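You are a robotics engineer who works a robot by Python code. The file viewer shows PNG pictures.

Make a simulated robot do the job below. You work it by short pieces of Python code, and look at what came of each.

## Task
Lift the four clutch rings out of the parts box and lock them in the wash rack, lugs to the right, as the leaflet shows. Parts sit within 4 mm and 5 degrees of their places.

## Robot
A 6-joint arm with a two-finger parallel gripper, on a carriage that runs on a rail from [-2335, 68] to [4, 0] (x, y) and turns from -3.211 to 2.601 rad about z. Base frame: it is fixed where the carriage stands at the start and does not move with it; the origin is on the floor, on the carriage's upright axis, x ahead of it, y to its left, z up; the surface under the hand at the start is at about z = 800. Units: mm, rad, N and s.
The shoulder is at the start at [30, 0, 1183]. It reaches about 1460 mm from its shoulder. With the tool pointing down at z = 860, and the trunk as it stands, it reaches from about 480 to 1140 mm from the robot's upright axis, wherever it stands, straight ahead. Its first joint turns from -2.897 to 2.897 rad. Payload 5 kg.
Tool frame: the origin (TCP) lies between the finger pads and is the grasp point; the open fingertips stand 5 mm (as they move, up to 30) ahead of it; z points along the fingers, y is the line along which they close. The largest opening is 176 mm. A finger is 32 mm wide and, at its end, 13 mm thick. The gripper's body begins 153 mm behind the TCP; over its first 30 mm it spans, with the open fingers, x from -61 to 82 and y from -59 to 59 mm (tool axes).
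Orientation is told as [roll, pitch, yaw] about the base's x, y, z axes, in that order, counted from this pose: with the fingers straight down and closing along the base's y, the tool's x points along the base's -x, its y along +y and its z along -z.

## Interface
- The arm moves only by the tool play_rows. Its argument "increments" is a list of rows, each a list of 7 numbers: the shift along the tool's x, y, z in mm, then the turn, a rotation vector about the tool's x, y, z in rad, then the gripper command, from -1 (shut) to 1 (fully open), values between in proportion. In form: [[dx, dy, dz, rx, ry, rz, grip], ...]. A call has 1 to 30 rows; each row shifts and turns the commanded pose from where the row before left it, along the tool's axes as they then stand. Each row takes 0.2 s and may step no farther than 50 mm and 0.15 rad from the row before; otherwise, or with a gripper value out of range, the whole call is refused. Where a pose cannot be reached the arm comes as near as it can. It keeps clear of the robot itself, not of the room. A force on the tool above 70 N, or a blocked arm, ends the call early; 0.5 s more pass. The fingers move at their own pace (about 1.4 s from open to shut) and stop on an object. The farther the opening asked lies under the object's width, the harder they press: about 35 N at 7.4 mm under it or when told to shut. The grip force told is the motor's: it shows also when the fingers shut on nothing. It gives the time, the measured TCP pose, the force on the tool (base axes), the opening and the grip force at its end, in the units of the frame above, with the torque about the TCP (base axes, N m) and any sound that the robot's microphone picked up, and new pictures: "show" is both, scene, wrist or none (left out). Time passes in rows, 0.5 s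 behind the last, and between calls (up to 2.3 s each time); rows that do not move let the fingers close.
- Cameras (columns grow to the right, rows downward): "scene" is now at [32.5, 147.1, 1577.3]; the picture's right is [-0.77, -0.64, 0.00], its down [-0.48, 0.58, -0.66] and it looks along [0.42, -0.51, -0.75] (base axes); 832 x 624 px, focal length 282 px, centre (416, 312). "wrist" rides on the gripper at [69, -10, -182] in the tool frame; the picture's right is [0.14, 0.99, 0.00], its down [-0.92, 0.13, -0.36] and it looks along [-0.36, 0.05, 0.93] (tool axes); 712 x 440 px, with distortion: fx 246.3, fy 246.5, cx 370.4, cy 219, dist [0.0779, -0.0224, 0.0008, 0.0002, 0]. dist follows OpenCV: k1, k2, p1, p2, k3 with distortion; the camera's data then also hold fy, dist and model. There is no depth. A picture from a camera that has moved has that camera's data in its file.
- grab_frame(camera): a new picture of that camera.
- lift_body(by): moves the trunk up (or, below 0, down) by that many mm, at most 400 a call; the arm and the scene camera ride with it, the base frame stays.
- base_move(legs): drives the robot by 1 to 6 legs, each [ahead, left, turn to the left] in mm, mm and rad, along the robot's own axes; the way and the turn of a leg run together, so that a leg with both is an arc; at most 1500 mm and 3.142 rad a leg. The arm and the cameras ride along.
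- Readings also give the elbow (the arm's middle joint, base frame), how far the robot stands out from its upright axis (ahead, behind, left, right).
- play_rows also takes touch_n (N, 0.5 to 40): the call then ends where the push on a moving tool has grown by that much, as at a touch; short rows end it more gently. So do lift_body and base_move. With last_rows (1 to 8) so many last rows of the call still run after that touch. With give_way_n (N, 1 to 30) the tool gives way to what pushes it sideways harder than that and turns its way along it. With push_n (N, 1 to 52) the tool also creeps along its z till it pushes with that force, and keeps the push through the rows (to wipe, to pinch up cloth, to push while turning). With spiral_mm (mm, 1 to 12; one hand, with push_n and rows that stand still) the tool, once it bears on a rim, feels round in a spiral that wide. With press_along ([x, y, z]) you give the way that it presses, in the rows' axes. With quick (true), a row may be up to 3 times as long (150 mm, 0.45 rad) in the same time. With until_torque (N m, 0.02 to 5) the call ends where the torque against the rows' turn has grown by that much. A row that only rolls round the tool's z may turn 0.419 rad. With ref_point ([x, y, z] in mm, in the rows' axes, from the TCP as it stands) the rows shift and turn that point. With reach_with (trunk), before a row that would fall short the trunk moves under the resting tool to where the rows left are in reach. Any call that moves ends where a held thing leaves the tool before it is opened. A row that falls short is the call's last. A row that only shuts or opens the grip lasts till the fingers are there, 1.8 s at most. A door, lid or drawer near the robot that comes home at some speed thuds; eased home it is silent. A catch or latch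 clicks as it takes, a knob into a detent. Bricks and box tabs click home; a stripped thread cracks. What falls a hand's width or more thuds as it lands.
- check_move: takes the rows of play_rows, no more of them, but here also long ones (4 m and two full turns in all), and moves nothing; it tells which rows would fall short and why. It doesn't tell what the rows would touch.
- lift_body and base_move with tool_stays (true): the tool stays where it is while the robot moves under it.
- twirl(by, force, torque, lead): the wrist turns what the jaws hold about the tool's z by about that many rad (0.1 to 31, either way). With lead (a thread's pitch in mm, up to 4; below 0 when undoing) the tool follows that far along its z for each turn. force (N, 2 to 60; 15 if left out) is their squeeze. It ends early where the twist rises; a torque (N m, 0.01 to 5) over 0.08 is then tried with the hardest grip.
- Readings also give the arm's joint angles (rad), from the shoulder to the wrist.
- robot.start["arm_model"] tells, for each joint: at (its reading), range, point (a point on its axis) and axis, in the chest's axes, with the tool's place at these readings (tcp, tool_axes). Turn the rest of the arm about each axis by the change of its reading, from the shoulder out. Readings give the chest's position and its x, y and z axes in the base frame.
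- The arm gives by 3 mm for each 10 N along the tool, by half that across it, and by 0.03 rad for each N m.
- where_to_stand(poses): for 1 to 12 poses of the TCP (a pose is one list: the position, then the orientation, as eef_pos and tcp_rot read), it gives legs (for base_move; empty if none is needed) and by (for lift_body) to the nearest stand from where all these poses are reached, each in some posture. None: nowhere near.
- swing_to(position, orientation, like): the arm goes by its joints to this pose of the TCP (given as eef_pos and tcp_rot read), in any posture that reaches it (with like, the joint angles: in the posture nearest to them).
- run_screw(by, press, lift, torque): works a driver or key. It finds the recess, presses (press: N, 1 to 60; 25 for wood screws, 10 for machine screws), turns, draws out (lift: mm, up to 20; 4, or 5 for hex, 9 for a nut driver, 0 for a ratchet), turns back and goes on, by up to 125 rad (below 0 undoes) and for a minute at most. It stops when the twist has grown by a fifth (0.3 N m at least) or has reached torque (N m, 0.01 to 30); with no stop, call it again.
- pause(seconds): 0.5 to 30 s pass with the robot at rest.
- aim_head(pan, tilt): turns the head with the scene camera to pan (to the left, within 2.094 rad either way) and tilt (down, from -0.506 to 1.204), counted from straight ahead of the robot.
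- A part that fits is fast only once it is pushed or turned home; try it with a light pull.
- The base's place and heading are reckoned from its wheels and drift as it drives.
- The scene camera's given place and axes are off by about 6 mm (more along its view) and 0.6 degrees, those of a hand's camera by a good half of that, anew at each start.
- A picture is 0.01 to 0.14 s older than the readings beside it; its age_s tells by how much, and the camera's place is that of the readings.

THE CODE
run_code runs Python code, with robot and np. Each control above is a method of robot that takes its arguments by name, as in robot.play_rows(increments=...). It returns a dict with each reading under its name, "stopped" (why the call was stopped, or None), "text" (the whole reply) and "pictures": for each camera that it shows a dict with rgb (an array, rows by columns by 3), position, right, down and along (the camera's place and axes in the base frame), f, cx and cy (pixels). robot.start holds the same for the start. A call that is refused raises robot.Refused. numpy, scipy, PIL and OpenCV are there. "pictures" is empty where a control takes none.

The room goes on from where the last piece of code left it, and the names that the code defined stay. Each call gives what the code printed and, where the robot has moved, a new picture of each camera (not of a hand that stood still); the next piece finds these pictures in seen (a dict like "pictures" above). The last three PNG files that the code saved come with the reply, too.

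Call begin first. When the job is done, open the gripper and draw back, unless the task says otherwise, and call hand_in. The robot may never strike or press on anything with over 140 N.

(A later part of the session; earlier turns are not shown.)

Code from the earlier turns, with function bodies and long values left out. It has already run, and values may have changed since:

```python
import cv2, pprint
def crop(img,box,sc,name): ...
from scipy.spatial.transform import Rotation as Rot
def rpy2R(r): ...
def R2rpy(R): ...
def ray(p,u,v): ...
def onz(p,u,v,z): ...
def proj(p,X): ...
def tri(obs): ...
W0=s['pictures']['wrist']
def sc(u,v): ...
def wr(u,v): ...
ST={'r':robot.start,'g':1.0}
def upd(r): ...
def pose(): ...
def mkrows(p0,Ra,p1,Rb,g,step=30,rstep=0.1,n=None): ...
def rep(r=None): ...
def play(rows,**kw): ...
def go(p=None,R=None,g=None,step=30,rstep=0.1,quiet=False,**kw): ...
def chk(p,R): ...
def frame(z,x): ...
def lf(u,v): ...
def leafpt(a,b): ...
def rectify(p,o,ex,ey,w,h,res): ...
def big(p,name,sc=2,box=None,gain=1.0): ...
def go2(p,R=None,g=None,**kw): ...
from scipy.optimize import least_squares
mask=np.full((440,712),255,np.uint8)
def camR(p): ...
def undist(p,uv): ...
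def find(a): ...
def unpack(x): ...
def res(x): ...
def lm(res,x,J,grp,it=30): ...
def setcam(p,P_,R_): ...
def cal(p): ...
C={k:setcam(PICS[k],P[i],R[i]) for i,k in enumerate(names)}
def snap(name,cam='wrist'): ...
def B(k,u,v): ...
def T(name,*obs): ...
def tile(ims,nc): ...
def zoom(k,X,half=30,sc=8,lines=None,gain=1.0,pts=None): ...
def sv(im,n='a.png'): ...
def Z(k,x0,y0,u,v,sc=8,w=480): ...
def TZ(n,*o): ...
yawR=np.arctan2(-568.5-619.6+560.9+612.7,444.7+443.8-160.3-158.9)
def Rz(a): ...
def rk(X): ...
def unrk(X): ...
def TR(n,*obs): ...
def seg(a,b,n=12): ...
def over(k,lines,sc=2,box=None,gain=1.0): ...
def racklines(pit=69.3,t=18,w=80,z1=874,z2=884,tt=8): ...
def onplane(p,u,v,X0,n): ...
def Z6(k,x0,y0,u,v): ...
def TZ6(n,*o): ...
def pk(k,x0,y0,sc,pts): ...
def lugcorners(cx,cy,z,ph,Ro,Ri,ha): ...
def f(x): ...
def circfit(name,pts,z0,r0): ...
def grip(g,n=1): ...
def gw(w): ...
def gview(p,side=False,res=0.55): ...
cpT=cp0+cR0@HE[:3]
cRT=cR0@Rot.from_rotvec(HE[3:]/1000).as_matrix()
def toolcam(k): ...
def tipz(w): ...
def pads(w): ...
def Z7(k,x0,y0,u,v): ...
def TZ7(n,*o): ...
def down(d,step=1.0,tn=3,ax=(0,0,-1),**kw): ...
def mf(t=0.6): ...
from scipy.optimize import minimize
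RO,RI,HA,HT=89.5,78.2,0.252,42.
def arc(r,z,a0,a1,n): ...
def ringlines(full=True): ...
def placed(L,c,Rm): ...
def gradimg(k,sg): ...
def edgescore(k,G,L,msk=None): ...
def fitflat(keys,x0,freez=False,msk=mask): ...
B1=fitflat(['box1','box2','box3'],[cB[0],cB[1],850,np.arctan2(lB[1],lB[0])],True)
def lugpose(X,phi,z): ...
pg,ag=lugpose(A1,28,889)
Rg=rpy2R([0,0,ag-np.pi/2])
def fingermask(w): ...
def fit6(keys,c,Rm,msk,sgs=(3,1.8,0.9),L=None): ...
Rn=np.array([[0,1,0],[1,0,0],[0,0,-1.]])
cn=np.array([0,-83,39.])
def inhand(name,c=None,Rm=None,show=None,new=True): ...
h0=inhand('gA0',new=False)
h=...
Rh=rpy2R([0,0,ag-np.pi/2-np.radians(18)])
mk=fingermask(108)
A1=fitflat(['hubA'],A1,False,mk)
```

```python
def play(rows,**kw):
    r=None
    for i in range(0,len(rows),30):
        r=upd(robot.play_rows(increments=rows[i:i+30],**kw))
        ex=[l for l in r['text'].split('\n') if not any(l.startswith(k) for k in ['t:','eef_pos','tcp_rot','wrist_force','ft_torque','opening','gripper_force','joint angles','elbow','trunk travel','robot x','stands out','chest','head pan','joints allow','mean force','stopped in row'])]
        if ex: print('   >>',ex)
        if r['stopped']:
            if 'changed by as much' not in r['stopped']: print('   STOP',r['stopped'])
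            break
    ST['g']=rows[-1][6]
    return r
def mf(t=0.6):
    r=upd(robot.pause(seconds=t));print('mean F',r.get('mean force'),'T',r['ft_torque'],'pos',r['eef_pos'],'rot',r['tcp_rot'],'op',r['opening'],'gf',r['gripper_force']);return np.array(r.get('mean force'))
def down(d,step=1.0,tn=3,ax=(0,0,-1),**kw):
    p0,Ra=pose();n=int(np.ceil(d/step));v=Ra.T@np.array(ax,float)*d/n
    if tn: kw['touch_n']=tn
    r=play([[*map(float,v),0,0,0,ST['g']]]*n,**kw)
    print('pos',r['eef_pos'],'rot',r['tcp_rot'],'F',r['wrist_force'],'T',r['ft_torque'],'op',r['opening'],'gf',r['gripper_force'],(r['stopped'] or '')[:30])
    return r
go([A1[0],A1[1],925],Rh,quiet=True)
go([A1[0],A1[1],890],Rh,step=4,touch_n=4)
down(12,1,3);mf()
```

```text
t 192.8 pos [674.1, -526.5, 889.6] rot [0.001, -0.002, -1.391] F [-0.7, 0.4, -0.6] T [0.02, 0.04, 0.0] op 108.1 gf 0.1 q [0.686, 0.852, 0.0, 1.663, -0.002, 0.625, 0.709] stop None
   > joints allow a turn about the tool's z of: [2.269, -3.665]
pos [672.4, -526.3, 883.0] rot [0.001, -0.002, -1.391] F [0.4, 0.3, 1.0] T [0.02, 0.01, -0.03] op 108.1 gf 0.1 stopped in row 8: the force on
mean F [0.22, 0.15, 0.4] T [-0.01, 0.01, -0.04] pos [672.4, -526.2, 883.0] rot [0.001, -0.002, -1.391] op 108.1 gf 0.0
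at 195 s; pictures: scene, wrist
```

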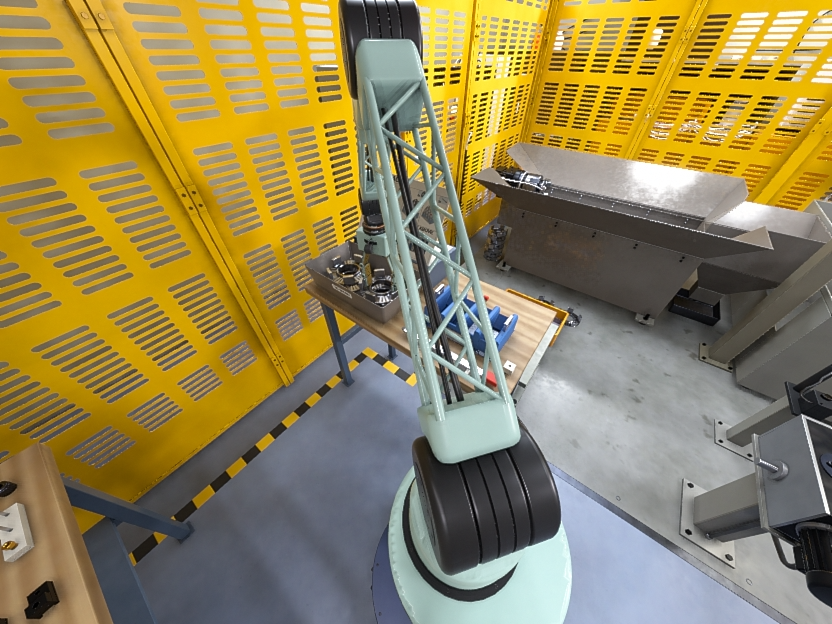

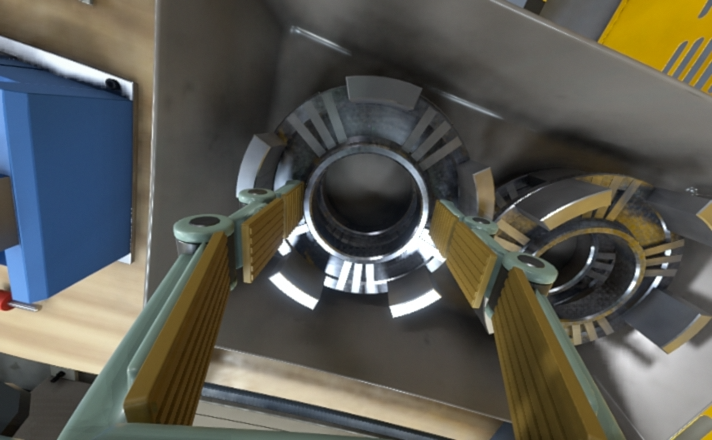

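```python
down(1,1,None,ax=(0,0,1))
grip(gw(100),2);grip(-1,3);mf()
t,Rr=pose();hc0=Rr.T@(A1[:3]-t);hR0=Rr.T@Rz(A1[3])
h=inhand('hub0',hc0,hR0)
for i in range(3):
    down(5,1,None,ax=(0,0,1));mf()
h=inhand('hub1',*h);mf(5)
h=inhand('hub2',*h,show='a.png')
```

```text
pos [672.6, -526.6, 883.9] rot [0.001, -0.004, -1.391] F [0.3, 1.0, -0.2] T [-0.04, -0.01, 0.03] op 108.1 gf 0.0 
mean F [-2.43, 1.04, 2.53] T [-0.18, 0.14, -0.02] pos [672.6, -526.9, 884.0] rot [-0.006, -0.001, -1.39] op 102.3 gf 33.8
hub0 c [-0.3 -0.1 34.5] rot deg [  0.1  -0.4 -90.2] lug mid [82.8 -0.5  8.9] -103
pos [673.1, -526.6, 885.2] rot [-0.006, -0.001, -1.39] F [-2.6, 1.3, -7.0] T [-0.11, 0.11, 0.0] op 102.3 gf 33.8 
mean F [-1.34, 1.76, -7.31] T [-0.07, 0.4, -0.09] pos [673.3, -526.9, 885.4] rot [-0.005, 0.002, -1.393] op 102.3 gf 33.5
pos [672.5, -526.5, 885.4] rot [-0.005, 0.0, -1.393] F [-0.6, 0.2, -18.1] T [-0.03, -0.01, 0.0] op 101.6 gf 33.6 
mean F [-0.27, 0.44, -17.01] T [0.01, -0.07, -0.01] pos [673.9, -527.8, 887.3] rot [-0.004, 0.0, -1.393] op 101.6 gf 32.2
   STOP stopped in row 5: the held thing left the tool; the commanded pose is now the measured one
pos [674.2, -525.9, 901.5] rot [-0.005, 0.0, -1.393] F [-0.8, 0.3, -0.4] T [-0.02, 0.01, -0.01] op 36.0 gf 0.3 stopped in row 5: the held thi
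mean F [0.17, -0.08, -0.28] T [0.0, 0.05, -0.04] pos [674.1, -525.9, 901.0] rot [-0.005, 0.0, -1.393] op 0.2 gf 26.8
hub1 c [ 0.3  4.6 35.7] rot deg [ -4.6   1.4 -91.6] lug mid [81.4  1.2  4.4] -47
mean F [-0.05, 0.1, 0.03] T [0.0, 0.02, -0.02] pos [674.1, -525.9, 901.0] rot [-0.005, 0.0, -1.393] op 0.2 gf 26.5
hub2 c [ 0.7  4.9 35.5] rot deg [ -4.3   2.4 -92.3] lug mid [81.4  1.   3.5] -48
at 210 s; pictures: scene, wrist, a.png
```

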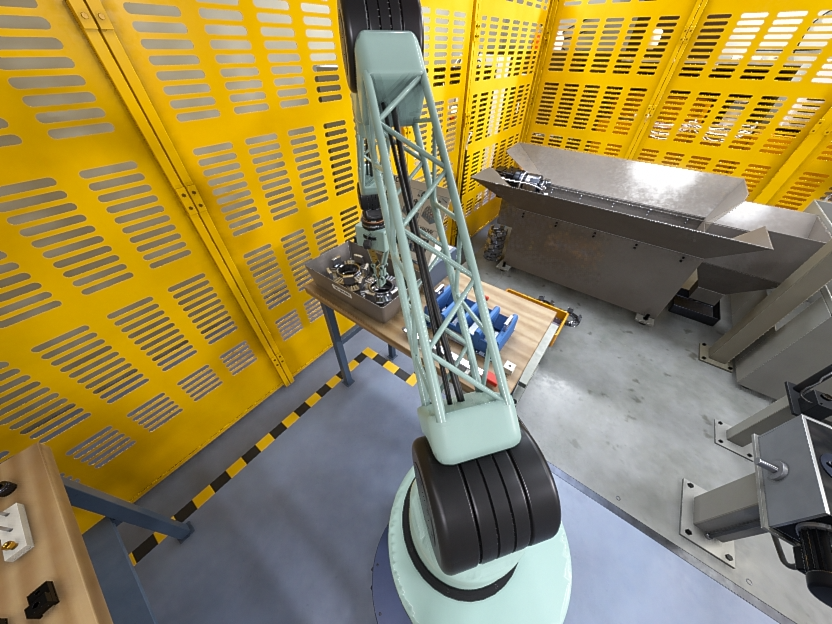

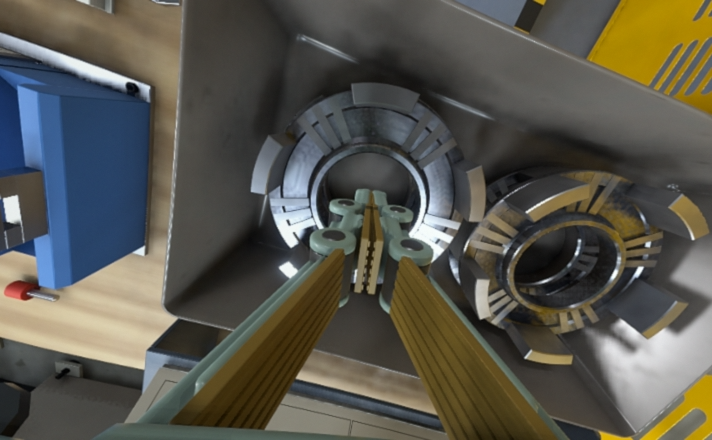

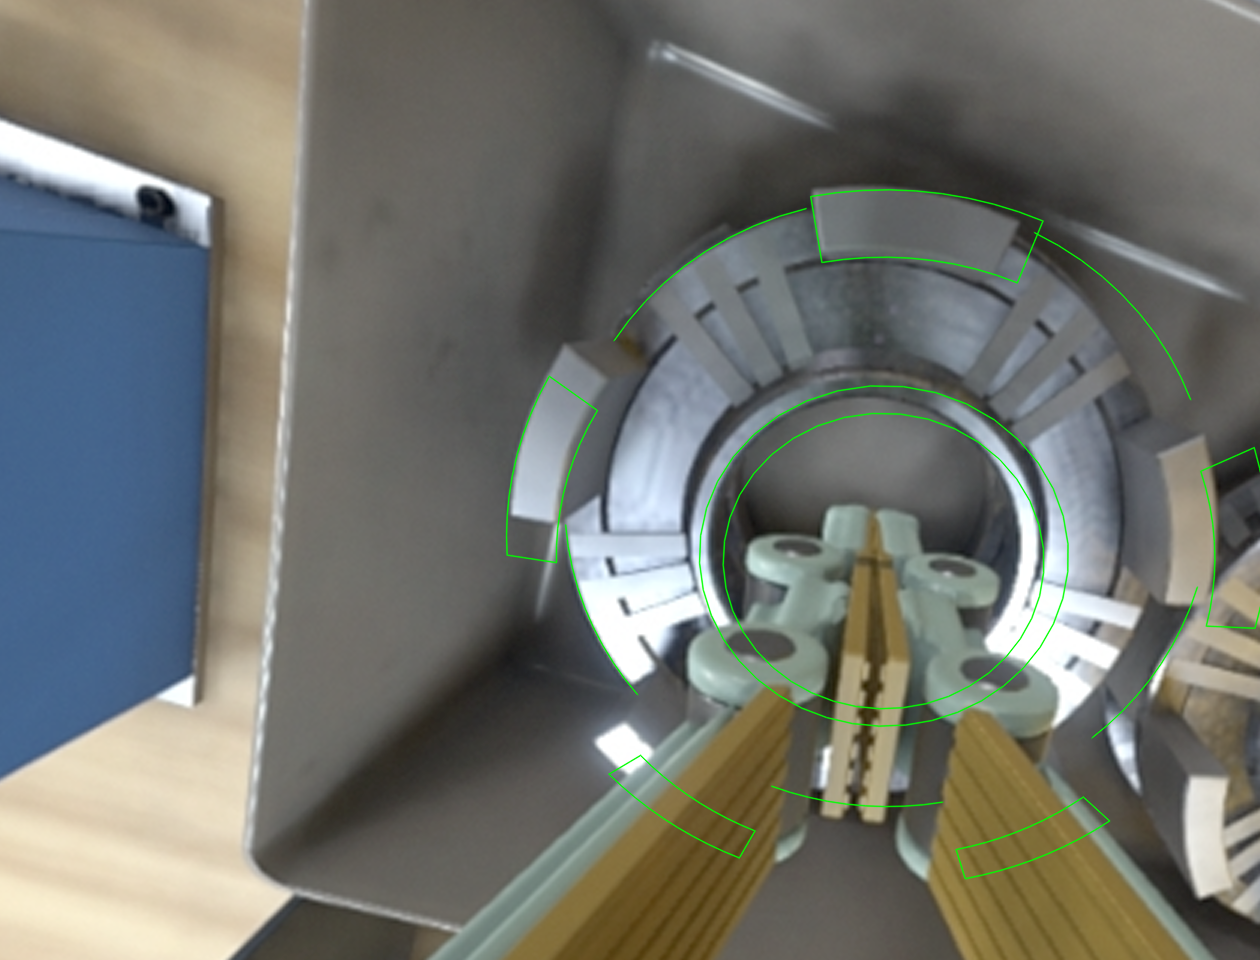

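```python
go([674,-526,985],quiet=True);grip(1)
go2([640,-560,985],rpy2R([0,0,-np.pi/2]));snap('box4')
go2([700,-520,985],rpy2R([0,0,-np.pi]));big(snap('box5'),'a.png',gain=1.4)
go2([780,-560,985],rpy2R([0,0,-np.pi/2]));snap('box6')
go2([740,-520,985],rpy2R([0,0,0]));big(snap('box7'),'b.png',gain=1.4)
go2([720,-510,985],rpy2R([0,0,np.pi/2]));big(snap('box8'),'c.png',gain=1.4)
A1=fitflat(['box4','box5','box6','box7','box8'],A1,True)
B1=fitflat(['box4','box5','box6','box7','box8'],B1,True)
```

```text
pos [640.9, -559.9, 984.3] rot [-0.007, -0.002, -1.566] F [0.1, -0.7, -0.4] op 175.6 q [0.74, 0.745, 0.0, 1.644, -0.007, 0.754, 0.831] None
pos [700.4, -520.9, 983.1] rot [-0.001, 0.0, -3.139] F [-0.5, 0.5, -0.4] op 175.6 q [0.661, 0.77, 0.0, 1.587, 0.0, 0.785, 2.48] None
pos [780.4, -560.4, 985.6] rot [0.0, -0.006, -1.575] F [0.0, 0.0, -0.5] op 175.6 q [0.641, 0.881, 0.0, 1.323, -0.003, 0.934, 0.937] None
pos [740.0, -519.2, 984.0] rot [0.0, -0.006, 0.0] F [-0.4, 0.1, 0.2] op 175.6 q [0.634, 0.805, 0.0, 1.503, 0.007, 0.829, -0.637] None
pos [720.4, -508.7, 983.9] rot [0.002, -0.005, 1.571] F [-0.1, 1.0, -0.4] op 175.6 q [0.637, 0.782, 0.0, 1.557, 0.005, 0.806, -2.21] None
[ 674.164 -526.837  850.226] 100.38338118710699 -548.5334629422746
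[ 865.616 -530.315  851.082] -78.63230479319466 -437.602656576393
at 230 s; pictures: scene, wrist, a.png, b.png, c.png
```

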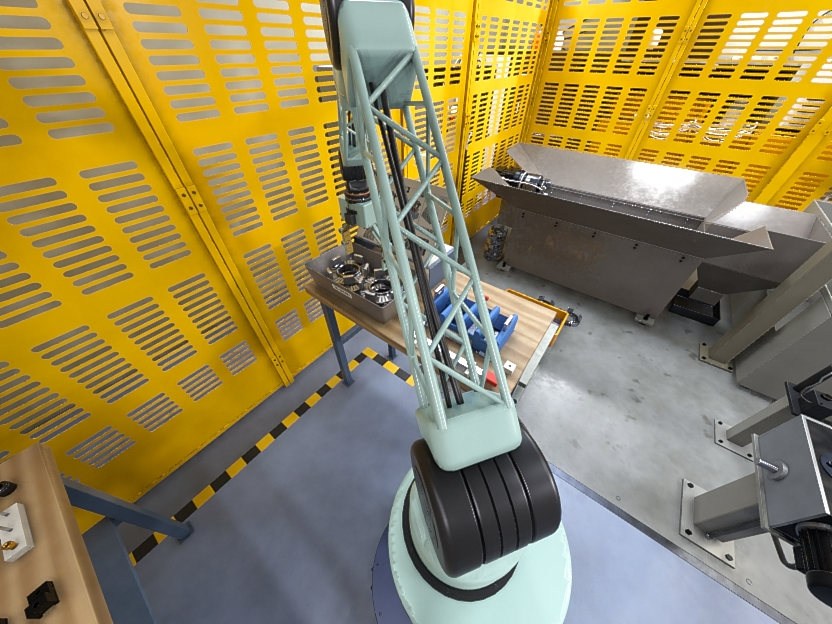

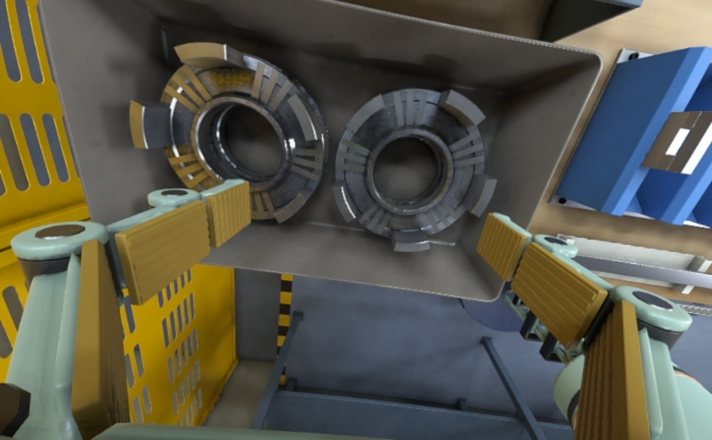

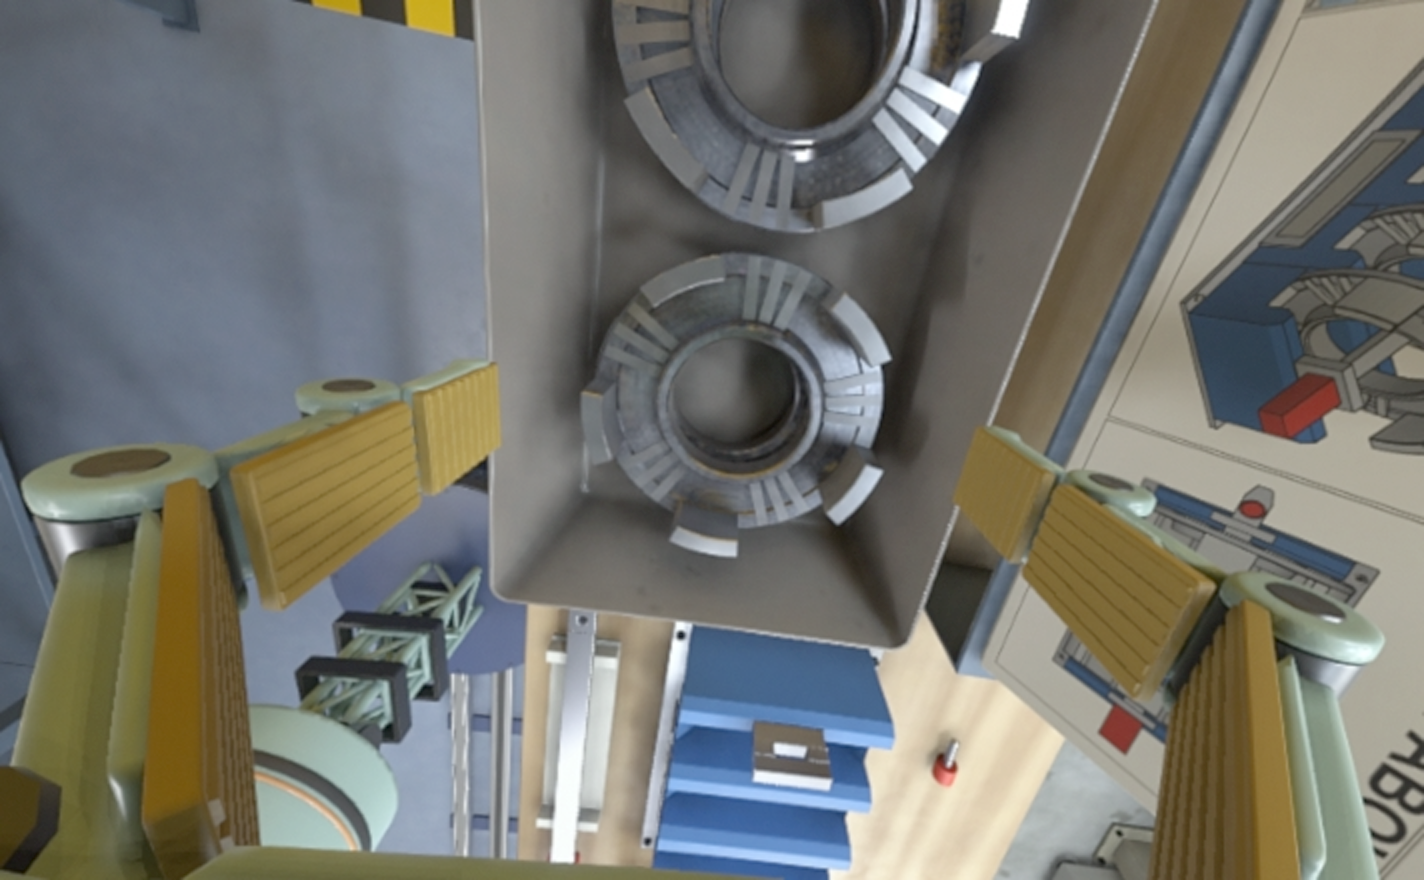

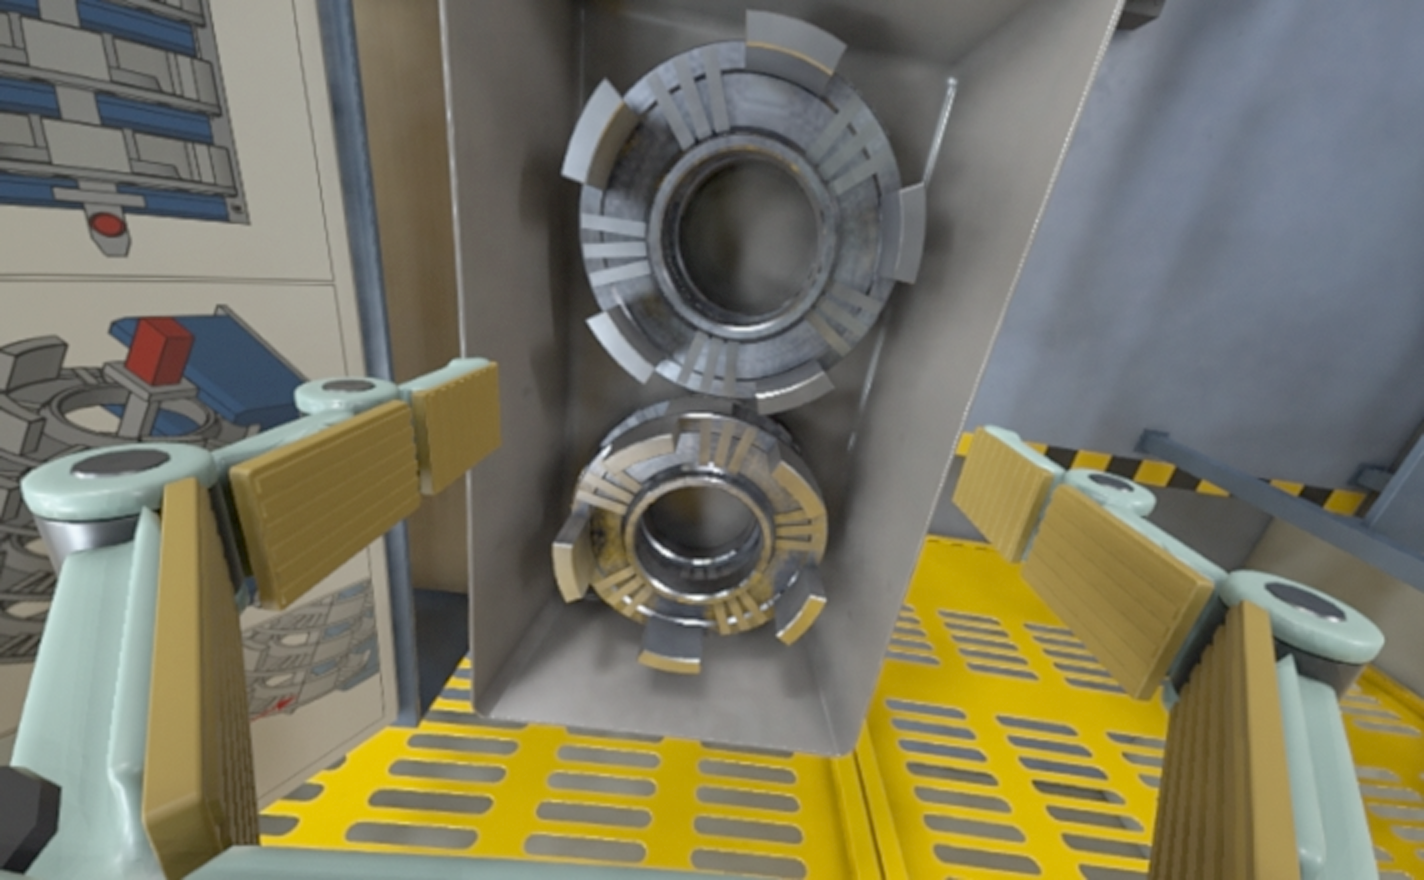

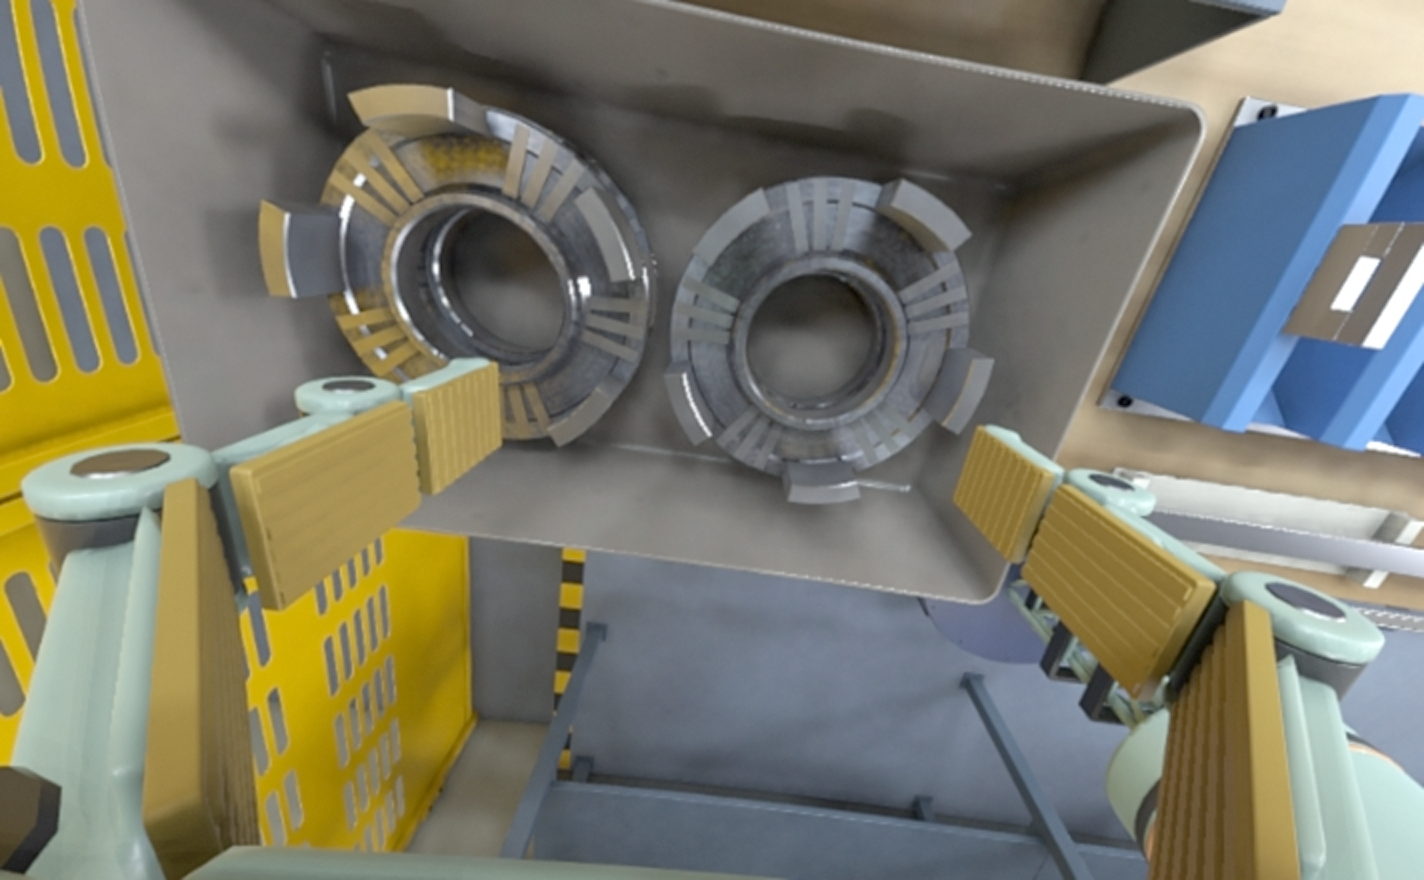

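```python
T('floor -x+y',('box2',648,92),('box3',499,215),('box1',345,38),('box5',585,490),('box7',952,78),('box8',910,488))
T('floor -x-y',('box2',620,418),('box7',582,8),('box8',1012,187),('box5',832,517))
T('floor +x-y',('box8',324,50),('box1',908,472))
def boxlines(x):
    cx,cy,a,hx,hy,zt=x
    c=[[-hx,-hy],[hx,-hy],[hx,hy],[-hx,hy]];L=[]
    for i in range(4):
        p_,q_=np.array(c[i]),np.array(c[(i+1)%4]);d=(q_-p_)/np.linalg.norm(q_-p_)*15
        L.append(seg([*(p_+d),zt],[*(q_-d),zt],25)@Rz(a).T+[cx,cy,0])
    return L
rim=[B('box5',*q) for q in [(485,200),(490,360),(560,603),(850,638),(950,520),(1100,120)]]+[B('box7',*q) for q in [(450,150),(468,520),(560,722),(800,750),(900,600),(1060,150)]]+[B('box8',*q) for q in [(800,25),(1100,88),(1160,240),(1080,410),(900,590),(500,536),(160,330),(100,100)]]+[B('box2',*q) for q in [(542,100),(542,400),(700,519),(930,553),(1000,25),(1330,90)]]
def f(x):
    o=[]
    for p,u,v in rim:
        q=(onz(p,u,v,x[5])-[x[0],x[1],0])@Rz(x[2]);o.append(max(abs(q[0])-x[3],abs(q[1])-x[4]))
    return o
o=least_squares(f,[768,-528,-0.026,222,128,911],loss='soft_l1');print(o.x,o.fun.round(1));BX=o.x
# lower rings: hub circle
def lowfit(keys,X):
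    L=[arc(43.5,19,0,2*np.pi,60)]
    best=[]
    G={k:gradimg(k,0.9) for k in keys}
    for dx in np.arange(-10,10.1,1):
        for dy in np.arange(-8,8.1,1):
            c=np.array([X[0]+dx,X[1]+dy,808]);sc_=0
            for k in keys:
                l=L[0]+c;o=C[k]['position']
                vis=np.ones(len(l),bool)
                for z in (850,869):
                    q=o+(l-o)*((z-o[2])/(l[:,2]-o[2]))[:,None];vis&=np.linalg.norm(q[:,:2]-X[:2],axis=1)<41
                idx=np.where(vis[:-1]&vis[1:])[0]
                if len(idx)>3: sc_+=edgescore(k,G[k],[l[i:i+2] for i in idx],mask)/len(idx)
            best.append((sc_,c[0],c[1]))
    best.sort(reverse=True);print(np.round(best[:4],2))
lowfit(['box4','box5','box6','box7','box8'],A1);lowfit(['box4','box6','box7','box8','box1','box2'],B1)
LL=placed(ringlines(),np.array([669.2,-527,808]),Rz(A1[3]))
sv(over('box6',LL,5,(150,20,420,240),1.5),'a.png')
LL=placed(ringlines(),np.array([B1[0],B1[1],808]),Rz(B1[3]))
sv(over('box8',LL,5,(120,20,380,240),1.5),'b.png')
```

```text
floor -x+y [ 575.3 -419.5  812.9] 0.9
floor -x-y [ 566.4 -628.5  800.8] 6.1
floor +x-y [ 965.9 -639.3  817.3] 0.9
[ 770.768 -528.797   -0.031  226.459  130.307  906.17 ] [ 0.3  0.2  0.  -2.8 -1.2 -3.6  1.4  1.6 -1.   0.2 -1.3 -2.4  1.7 -0.1  2.8  2.4  0.7  0.7 -0.2  1.1 -0.2 -1.1 -0.2 -0.6  0.5 -0.3]
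[[   1.98  672.16 -520.84]
 [   1.97  672.16 -521.84]
 [   1.96  671.16 -521.84]
 [   1.94  671.16 -520.84]]
[[   2.94  865.62 -532.31]
 [   2.92  866.62 -532.31]
 [   2.92  866.62 -531.31]
 [   2.91  865.62 -531.31]]
at 230 s; pictures: a.png, b.png
```

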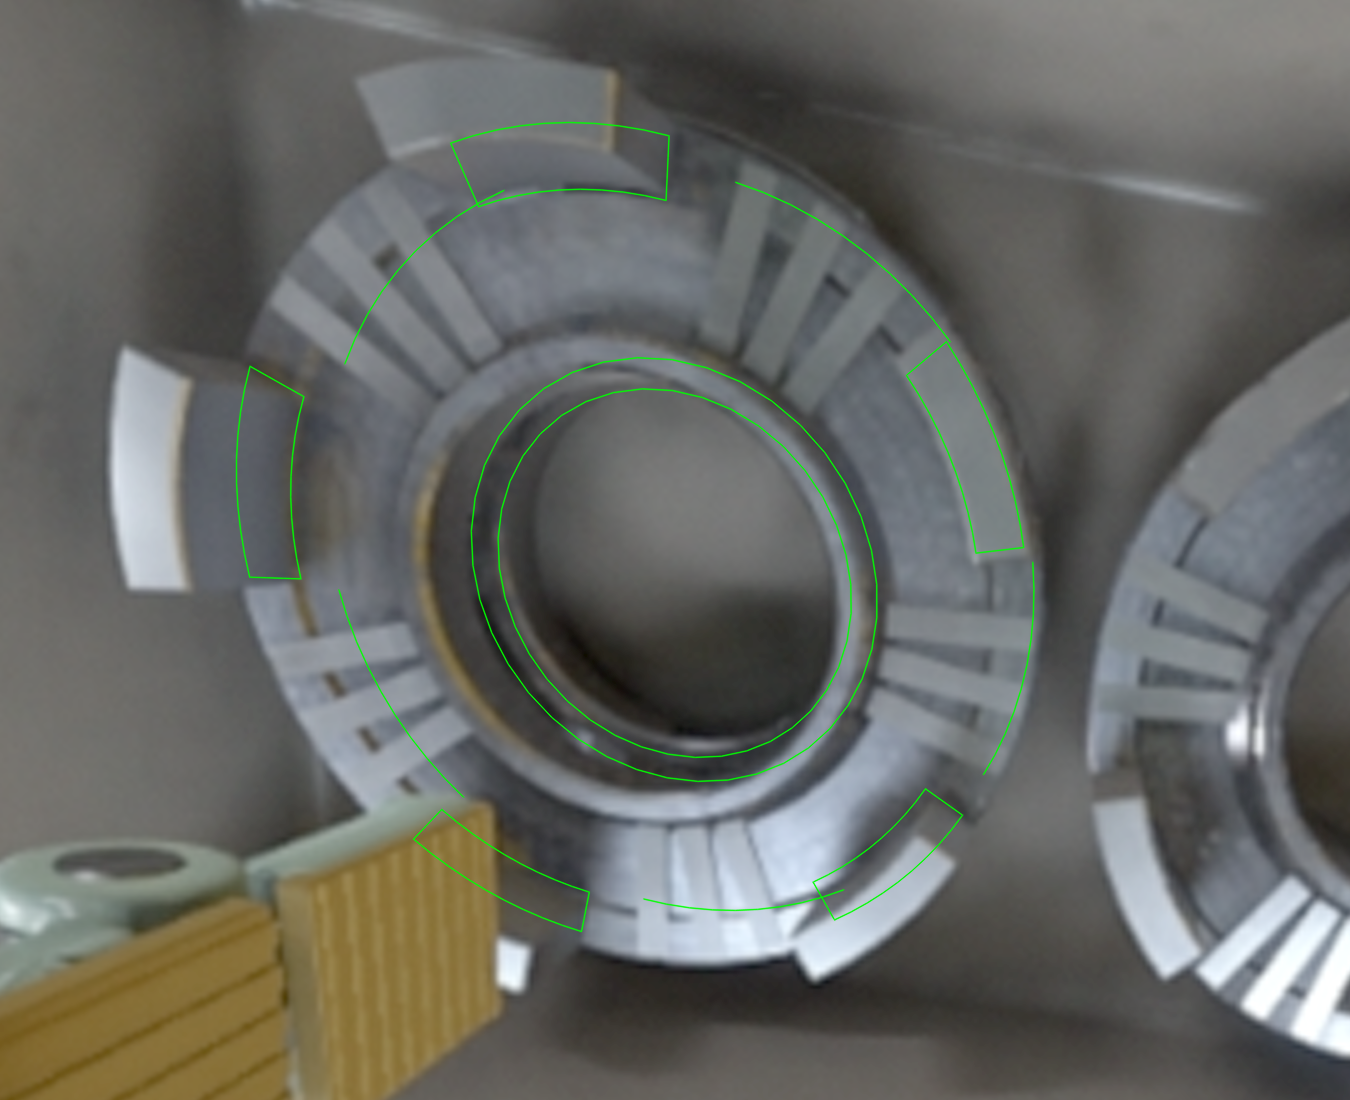

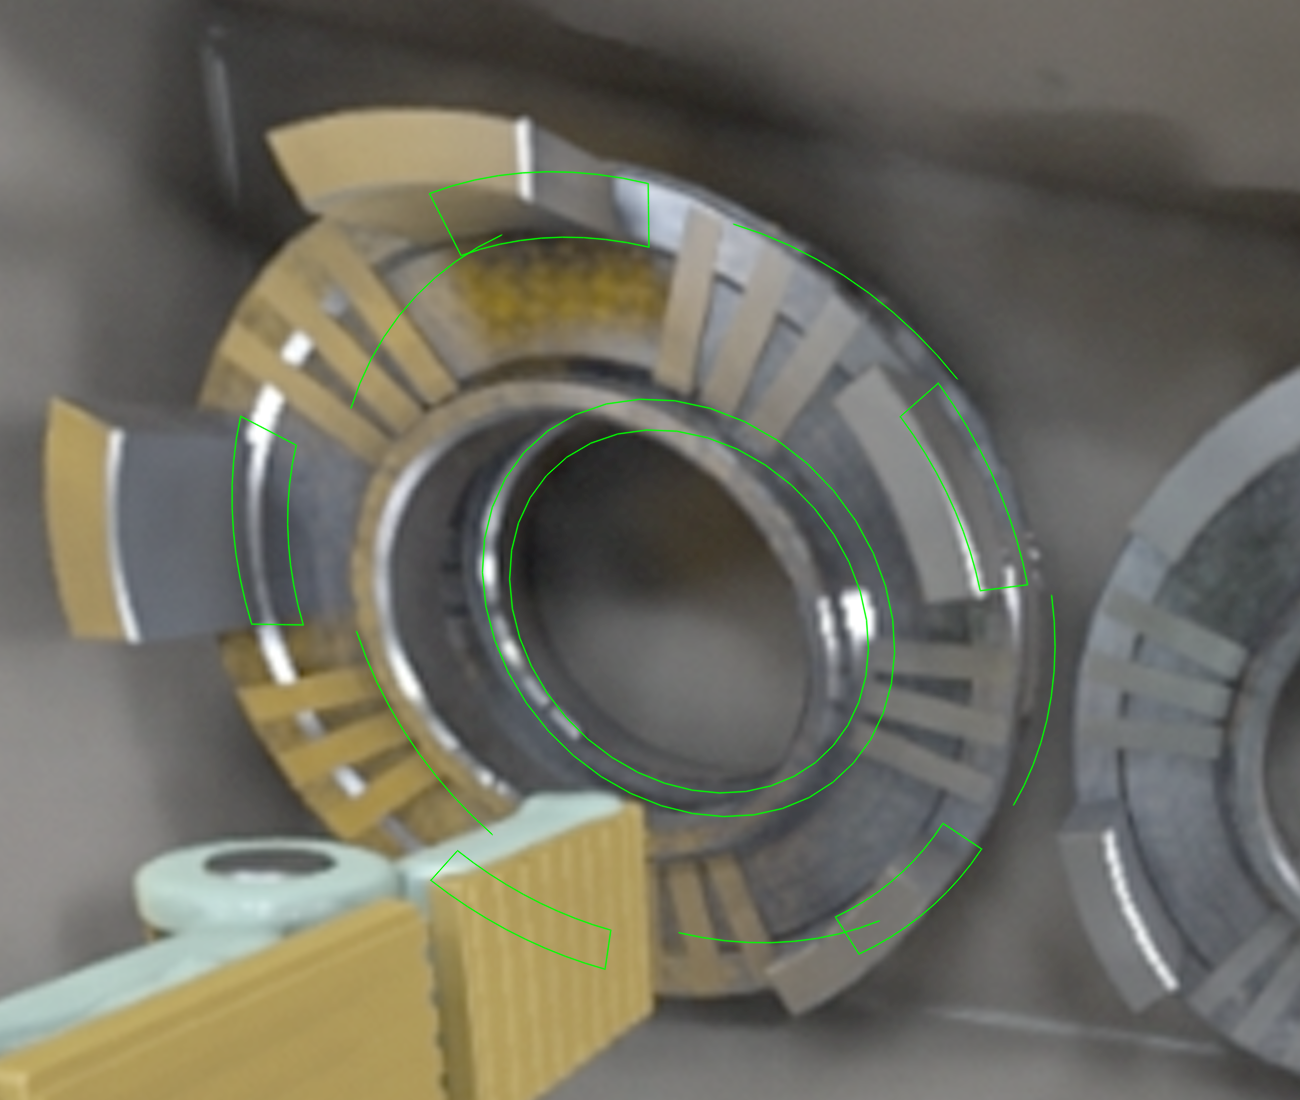

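```python
def ortho(k,c,z,half=110,res=0.46,gain=1.6,ph=None):
    im=rectify(C[k],[c[0]-half,c[1]+half,z],[1,0,0],[0,-1,0],2*half,2*half,res)
    im=(255*(im/255.)**(1/gain)).astype(np.uint8)
    if ph is not None:
        for i in range(5):
            a=ph+np.pi/5+i*2*np.pi/5
            pts=[(int((half+r*np.cos(a))/res),int((half-r*np.sin(a))/res)) for r in (40,100)]
            cv2.line(im,*pts,(0,255,0),1)
        cv2.circle(im,(int(half/res),int(half/res)),int(89.5/res),(0,255,0),1)
    cv2.putText(im,k,(4,16),0,0.55,(255,255,0),2)
    return im
sv(tile([ortho(k,(671.5,-524),816.4,ph=A1[3]) for k in ['box1','rack1','rack10','pin3','rack12','gA4']],3),'a.png')
sv(tile([ortho(k,(866,-531),816.4,ph=B1[3]) for k in ['box2','box4','box7','hubA','box8','box3']],3),'b.png')
```

```text
at 230 s; pictures: a.png, b.png
```

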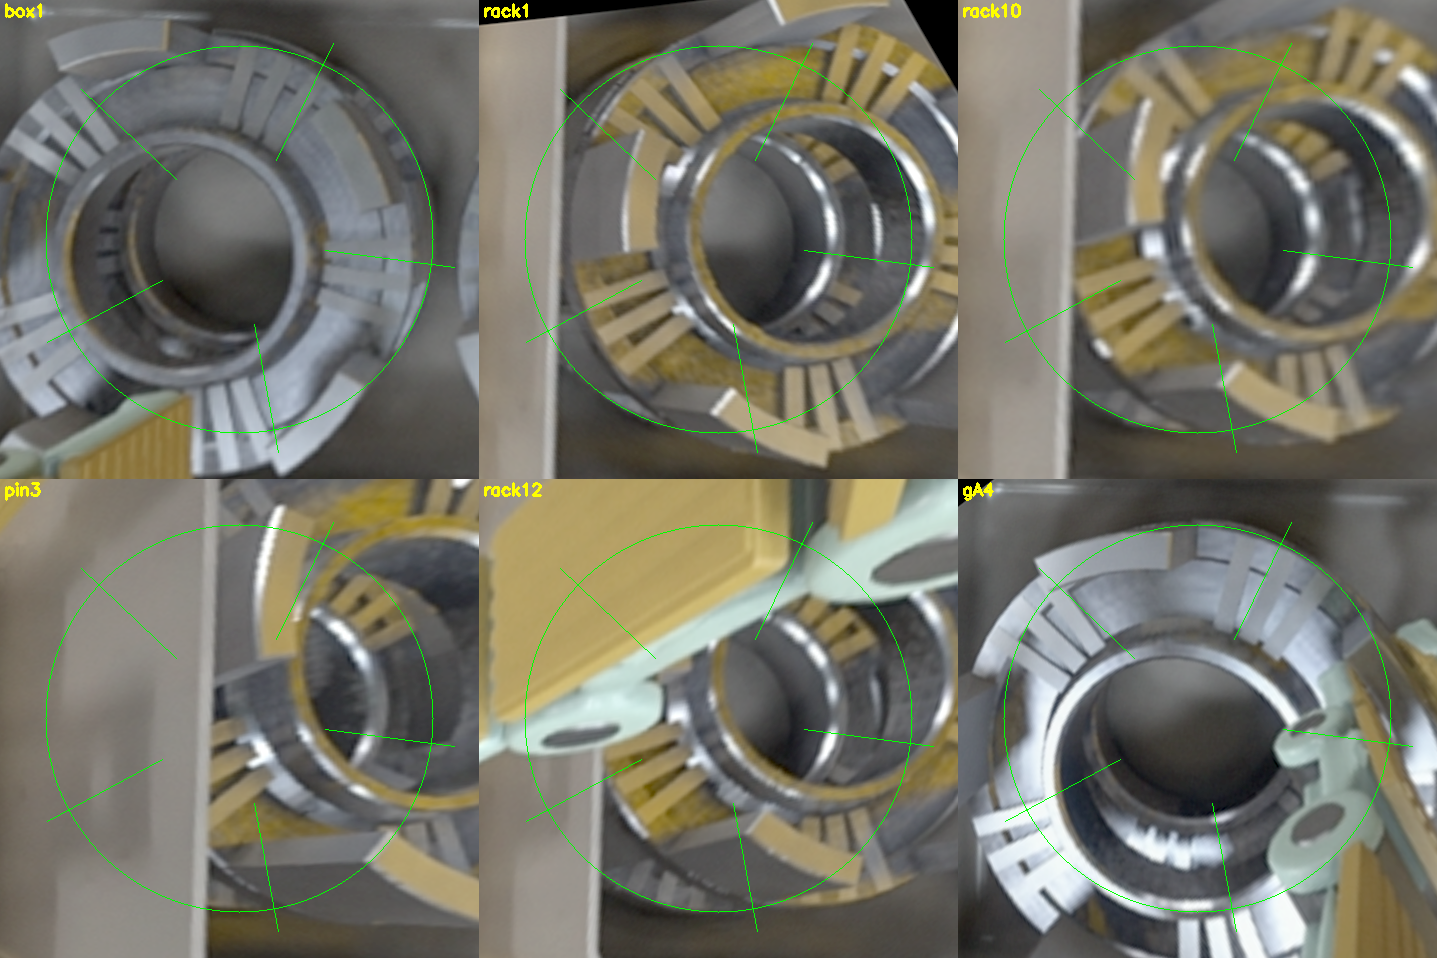

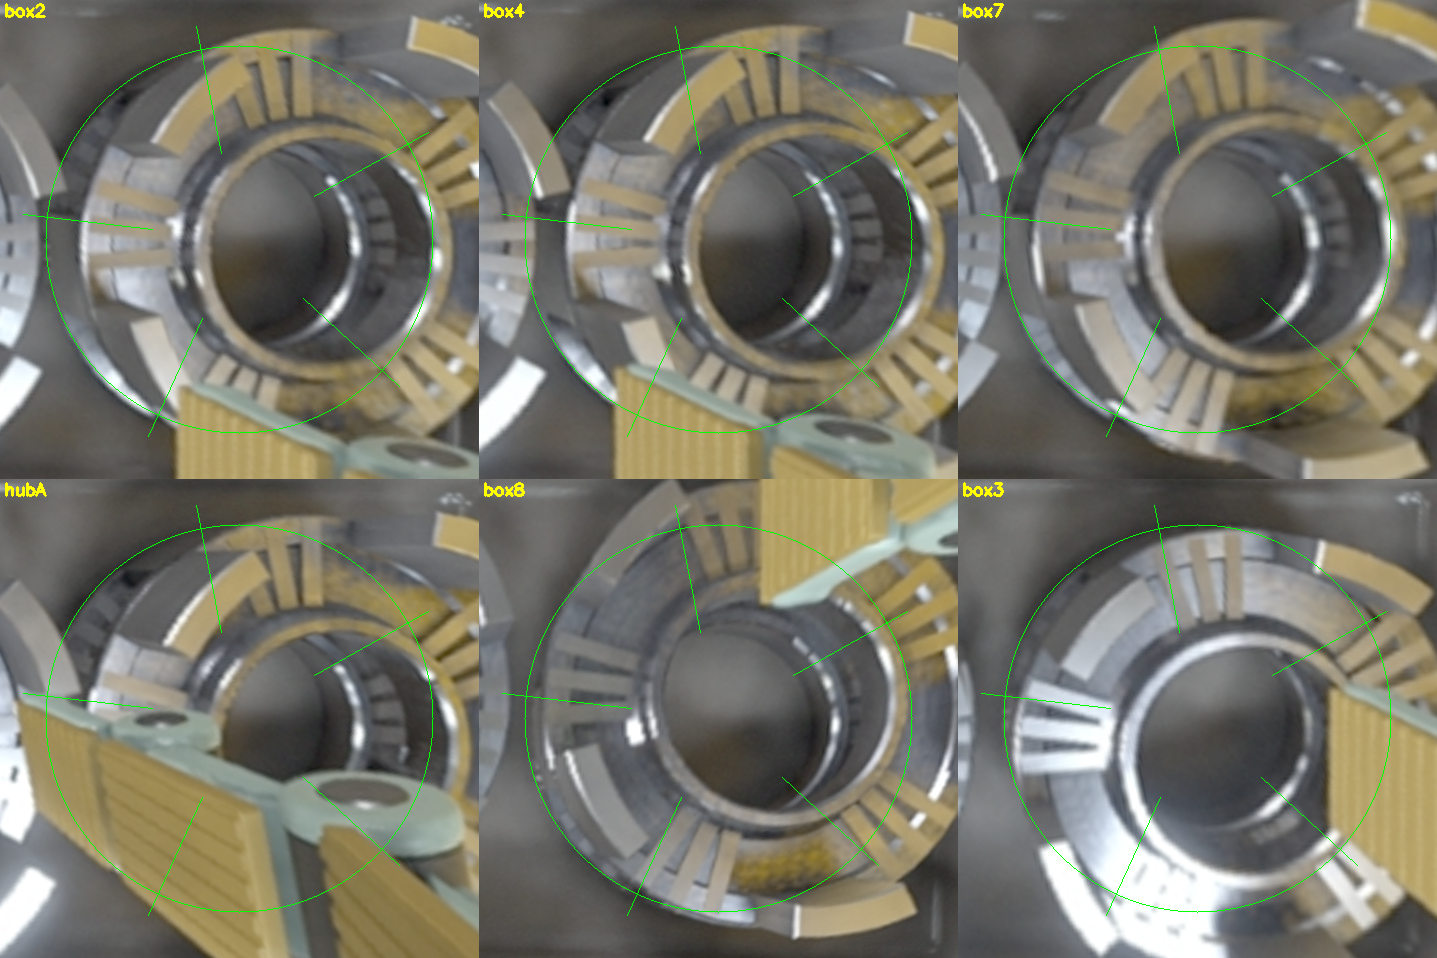

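```python
def ringpts():
    P_=[arc(RO,0,0,2*np.pi,90),arc(RO,8.4,0,2*np.pi,90)]
    for i in range(5):
        for z in (20,31,42): P_.append(arc(RO,z,i*2*np.pi/5-HA,i*2*np.pi/5+HA,9))
    return np.concatenate(P_)
RP=ringpts()
def wallclear(P_):
    q=(P_-[BX[0],BX[1],0])@Rz(-0.028);f_=(np.clip(q[:,2],808,910)-810)/100
    d=np.minimum(197.5+26.5*f_-abs(q[:,0]),104.5+24*f_-abs(q[:,1]))
    d=np.where(q[:,2]>912,np.hypot(np.maximum(d,0),q[:,2]-910),d)
    return d.min()
def Ry(a): return Rot.from_rotvec([0,a,0]).as_matrix()
def ringpose(Pv,phi,th):
    Rm=Rz(phi)@Ry(-th);return np.array(Pv)+Rm@[RO,0,0],Rm
LA=np.array([671.5,-524,850.])
for phi,ca in [(28,210),(40,210),(40,220),(34,214),(45,215),(45,220)]:
    Pv=LA+85*np.array([np.cos(np.radians(ca)),np.sin(np.radians(ca)),0])
    o=[]
    for th in range(0,91,10):
        c,Rm=ringpose(Pv,np.radians(phi),np.radians(th));o.append(wallclear(RP@Rm.T+c))
    print(phi,ca,np.round(o,0))
AM=robot.start['arm_model'];JI=[0,1,3,4,5,6]
def fk(q,chest=(0,0,1183.5)):
    Rr=np.eye(3);t=np.zeros(3)
    for j,qq in zip(JI,q):
        ax=np.array(AM['axis'][j]);pt=np.array(AM['point'][j]);Rj=Rot.from_rotvec(ax/np.linalg.norm(ax)*(qq-AM['at'][j])).as_matrix()
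        t=t+Rr@(pt-Rj@pt);Rr=Rr@Rj
    return Rr@AM['tcp']+t+chest,Rr@np.array(AM['tool_axes']).T
def ik(p,Rm,q0,chest=(0,0,1183.5)):
    def f(q):
        a,b=fk(q,chest);return np.r_[(a-p)/300,Rot.from_matrix(b@Rm.T).as_rotvec()]
    o=least_squares(f,q0);return o.x
def qnow(): return np.array(ST['r']['joint angles'])[JI]
print(fk(qnow())[0],pose()[0])
cn=np.array([0,-83,37.5])
def toolfor(c,Rm,hc=None,hR=None):
    hc=cn if hc is None else hc;hR=Rn if hR is None else hR
    Rt=Rm@hR.T;return c-Rt@hc,Rt
q=np.array([0.6,0.89,1.56,0,0.7,0.47])
for th in range(0,91,15):
    p,Rt=toolfor(*ringpose(Pv,np.radians(40),np.radians(th)));q=ik(p,Rt,q);print(th,p.round(0),q)
Rup=Rz(yawR)@Ry(-np.pi/2)
for xs,z in [(124,1120),(124,909.5),(55,909.5),(-14,909.5),(-83,909.5),(-83,1030)]:
    p,Rt=toolfor(rk([xs,0,z]),Rup);q=ik(p,Rt,q);print(xs,z,p.round(0),q)
```

```text
28 210 [ 23.  25.  23.  16.   9.   2.  -4. -11. -18. -26.]
40 210 [  8.  15.  14.   8.   2.  -5. -12. -19. -26. -32.]
40 220 [ 20.  23.  23.  17.  11.   4.  -3. -10. -17. -23.]
34 214 [ 20.  23.  22.  16.   9.   2.  -5. -12. -19. -26.]
45 215 [  8.  13.  14.   9.   3.  -4. -10. -17. -24. -30.]
45 220 [ 14.  18.  19.  14.   7.   1.  -6. -13. -19. -25.]
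[ 720.575 -509.476  985.148] [ 720.4 -508.7  983.9]
0 [ 739. -468.  888.] [ 0.583  0.873  1.613 -0.     0.655  0.289]
15 [ 727. -478.  931.] [ 0.702  0.813  1.671  0.43   0.658 -0.172]
30 [ 706. -495.  969.] [ 0.831  0.796  1.7    0.78   0.789 -0.561]
45 [ 680. -517.  998.] [ 0.959  0.825  1.699  0.993  0.999 -0.814]
60 [ 648. -544. 1018.] [ 1.073  0.896  1.667  1.113  1.24  -0.969]
75 [ 613. -573. 1026.] [ 1.164  1.003  1.606  1.19   1.488 -1.061]
90 [ 578. -603. 1022.] [ 1.227  1.134  1.52   1.255  1.734 -1.11 ]
124 1120 [ 388. -593. 1203.] [ 1.527  0.691  2.254  1.638  1.557 -1.374]
124 909.5 [ 388. -593.  992.] [ 1.527  1.054  2.188  1.639  1.578 -1.671]
55 909.5 [ 319. -591.  992.] [ 1.646  1.054  2.189  1.522  1.566 -1.673]
-14 909.5 [ 250. -589.  992.] [ 1.762  1.054  2.173  1.405  1.557 -1.656]
-83 909.5 [ 181. -587.  992.] [ 1.875  1.055  2.141  1.293  1.556 -1.623]
-83 1030 [ 181. -587. 1113.] [ 1.875  0.852  2.197  1.293  1.596 -1.482]
at 230 s; pictures: none, as the robot has not moved
```

```python
d45=np.array([np.cos(np.pi/4),np.sin(np.pi/4),0]);b=np.radians(22)
zt=np.array([0,0,-np.cos(b)])+d45*np.sin(b)
Rpush=frame(zt,d45);print(R2rpy(Rpush))
tipP=np.array([672.5,-525,817.5])+d45*15
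pP=tipP-zt*25.5
go([700,-520,1000],rpy2R([0,0,-np.pi/2]),quiet=True)
chk(pP-zt*120,Rpush)
go2(pP-zt*120,Rpush,g=gw(0.5));grip(-1)
go(pP-zt*60,Rpush,quiet=True)
go(pP,Rpush,step=5,touch_n=4)
snap('x');sv(over('x',[],3,(170,60,570,360),1.3))
```

```text
[ 0.     0.384 -2.356]
   >> ['out of reach, approached as far as the arm can: row 9 (row 9: joint 6 at its end (1 is at the shoulder); short by 2.0 mm and 0.07 rad)']
   >> ['out of reach, approached as far as the arm can: row 1 (row 1: joint 6 at its end (1 is at the shoulder); short by 2.0 mm and 0.07 rad)']
would fall short: row 1, 2, 3, 4, 5, 6, 7, 8, 9, 10, 11, 12 (row 1: joint 6 at its end (1 is at the shoulder); short by 7.0 mm and 0.122 rad; another posture of the arm reaches the last pose; with reach_with the robot looks for a place from which the rows are in reach)
   >> ['out of reach, approached as far as the arm can: row 1 (row 1: joint 6 at its end (1 is at the shoulder); short by 5.0 mm and 0.07 rad)']
   >> ['out of reach, approached as far as the arm can: row 1 (row 1: joint 6 at its end (1 is at the shoulder); short by 4.0 mm and 0.07 rad)']
pos [713.2, -507.7, 985.6] rot [0.065, 0.033, 2.475] F [0.4, -0.7, -0.2] op 0.0 q [0.613, 0.761, 0.0, 1.604, -0.098, 0.75, -3.016] None
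   >> ['out of reach, approached as far as the arm can: row 1 (row 1: joint 6 at its end (1 is at the shoulder); short by 4.0 mm and 0.07 rad)']
   >> ['out of reach, approached as far as the arm can: row 2 (row 2: joint 6 at its end (1 is at the shoulder); short by 5.0 mm and 0.07 rad)']
t 236.9 pos [711.9, -506.3, 976.9] rot [0.1, 0.058, 2.533] F [-0.4, 0.4, 0.0] T [0.02, 0.03, -0.02] op 0.0 gf 23.9 q [0.599, 0.756, 0.0, 1.644, -0.161, 0.689, -3.009] stop None
   > out of reach, approached as far as the arm can: row 2 (row 2: joint 6 at its end (1 is at the shoulder); short by 5.0 mm and 0.07 rad)
   > joints allow a turn about the tool's z of: [5.934, 0.0]
at 237 s; pictures: scene, wrist, a.png
```

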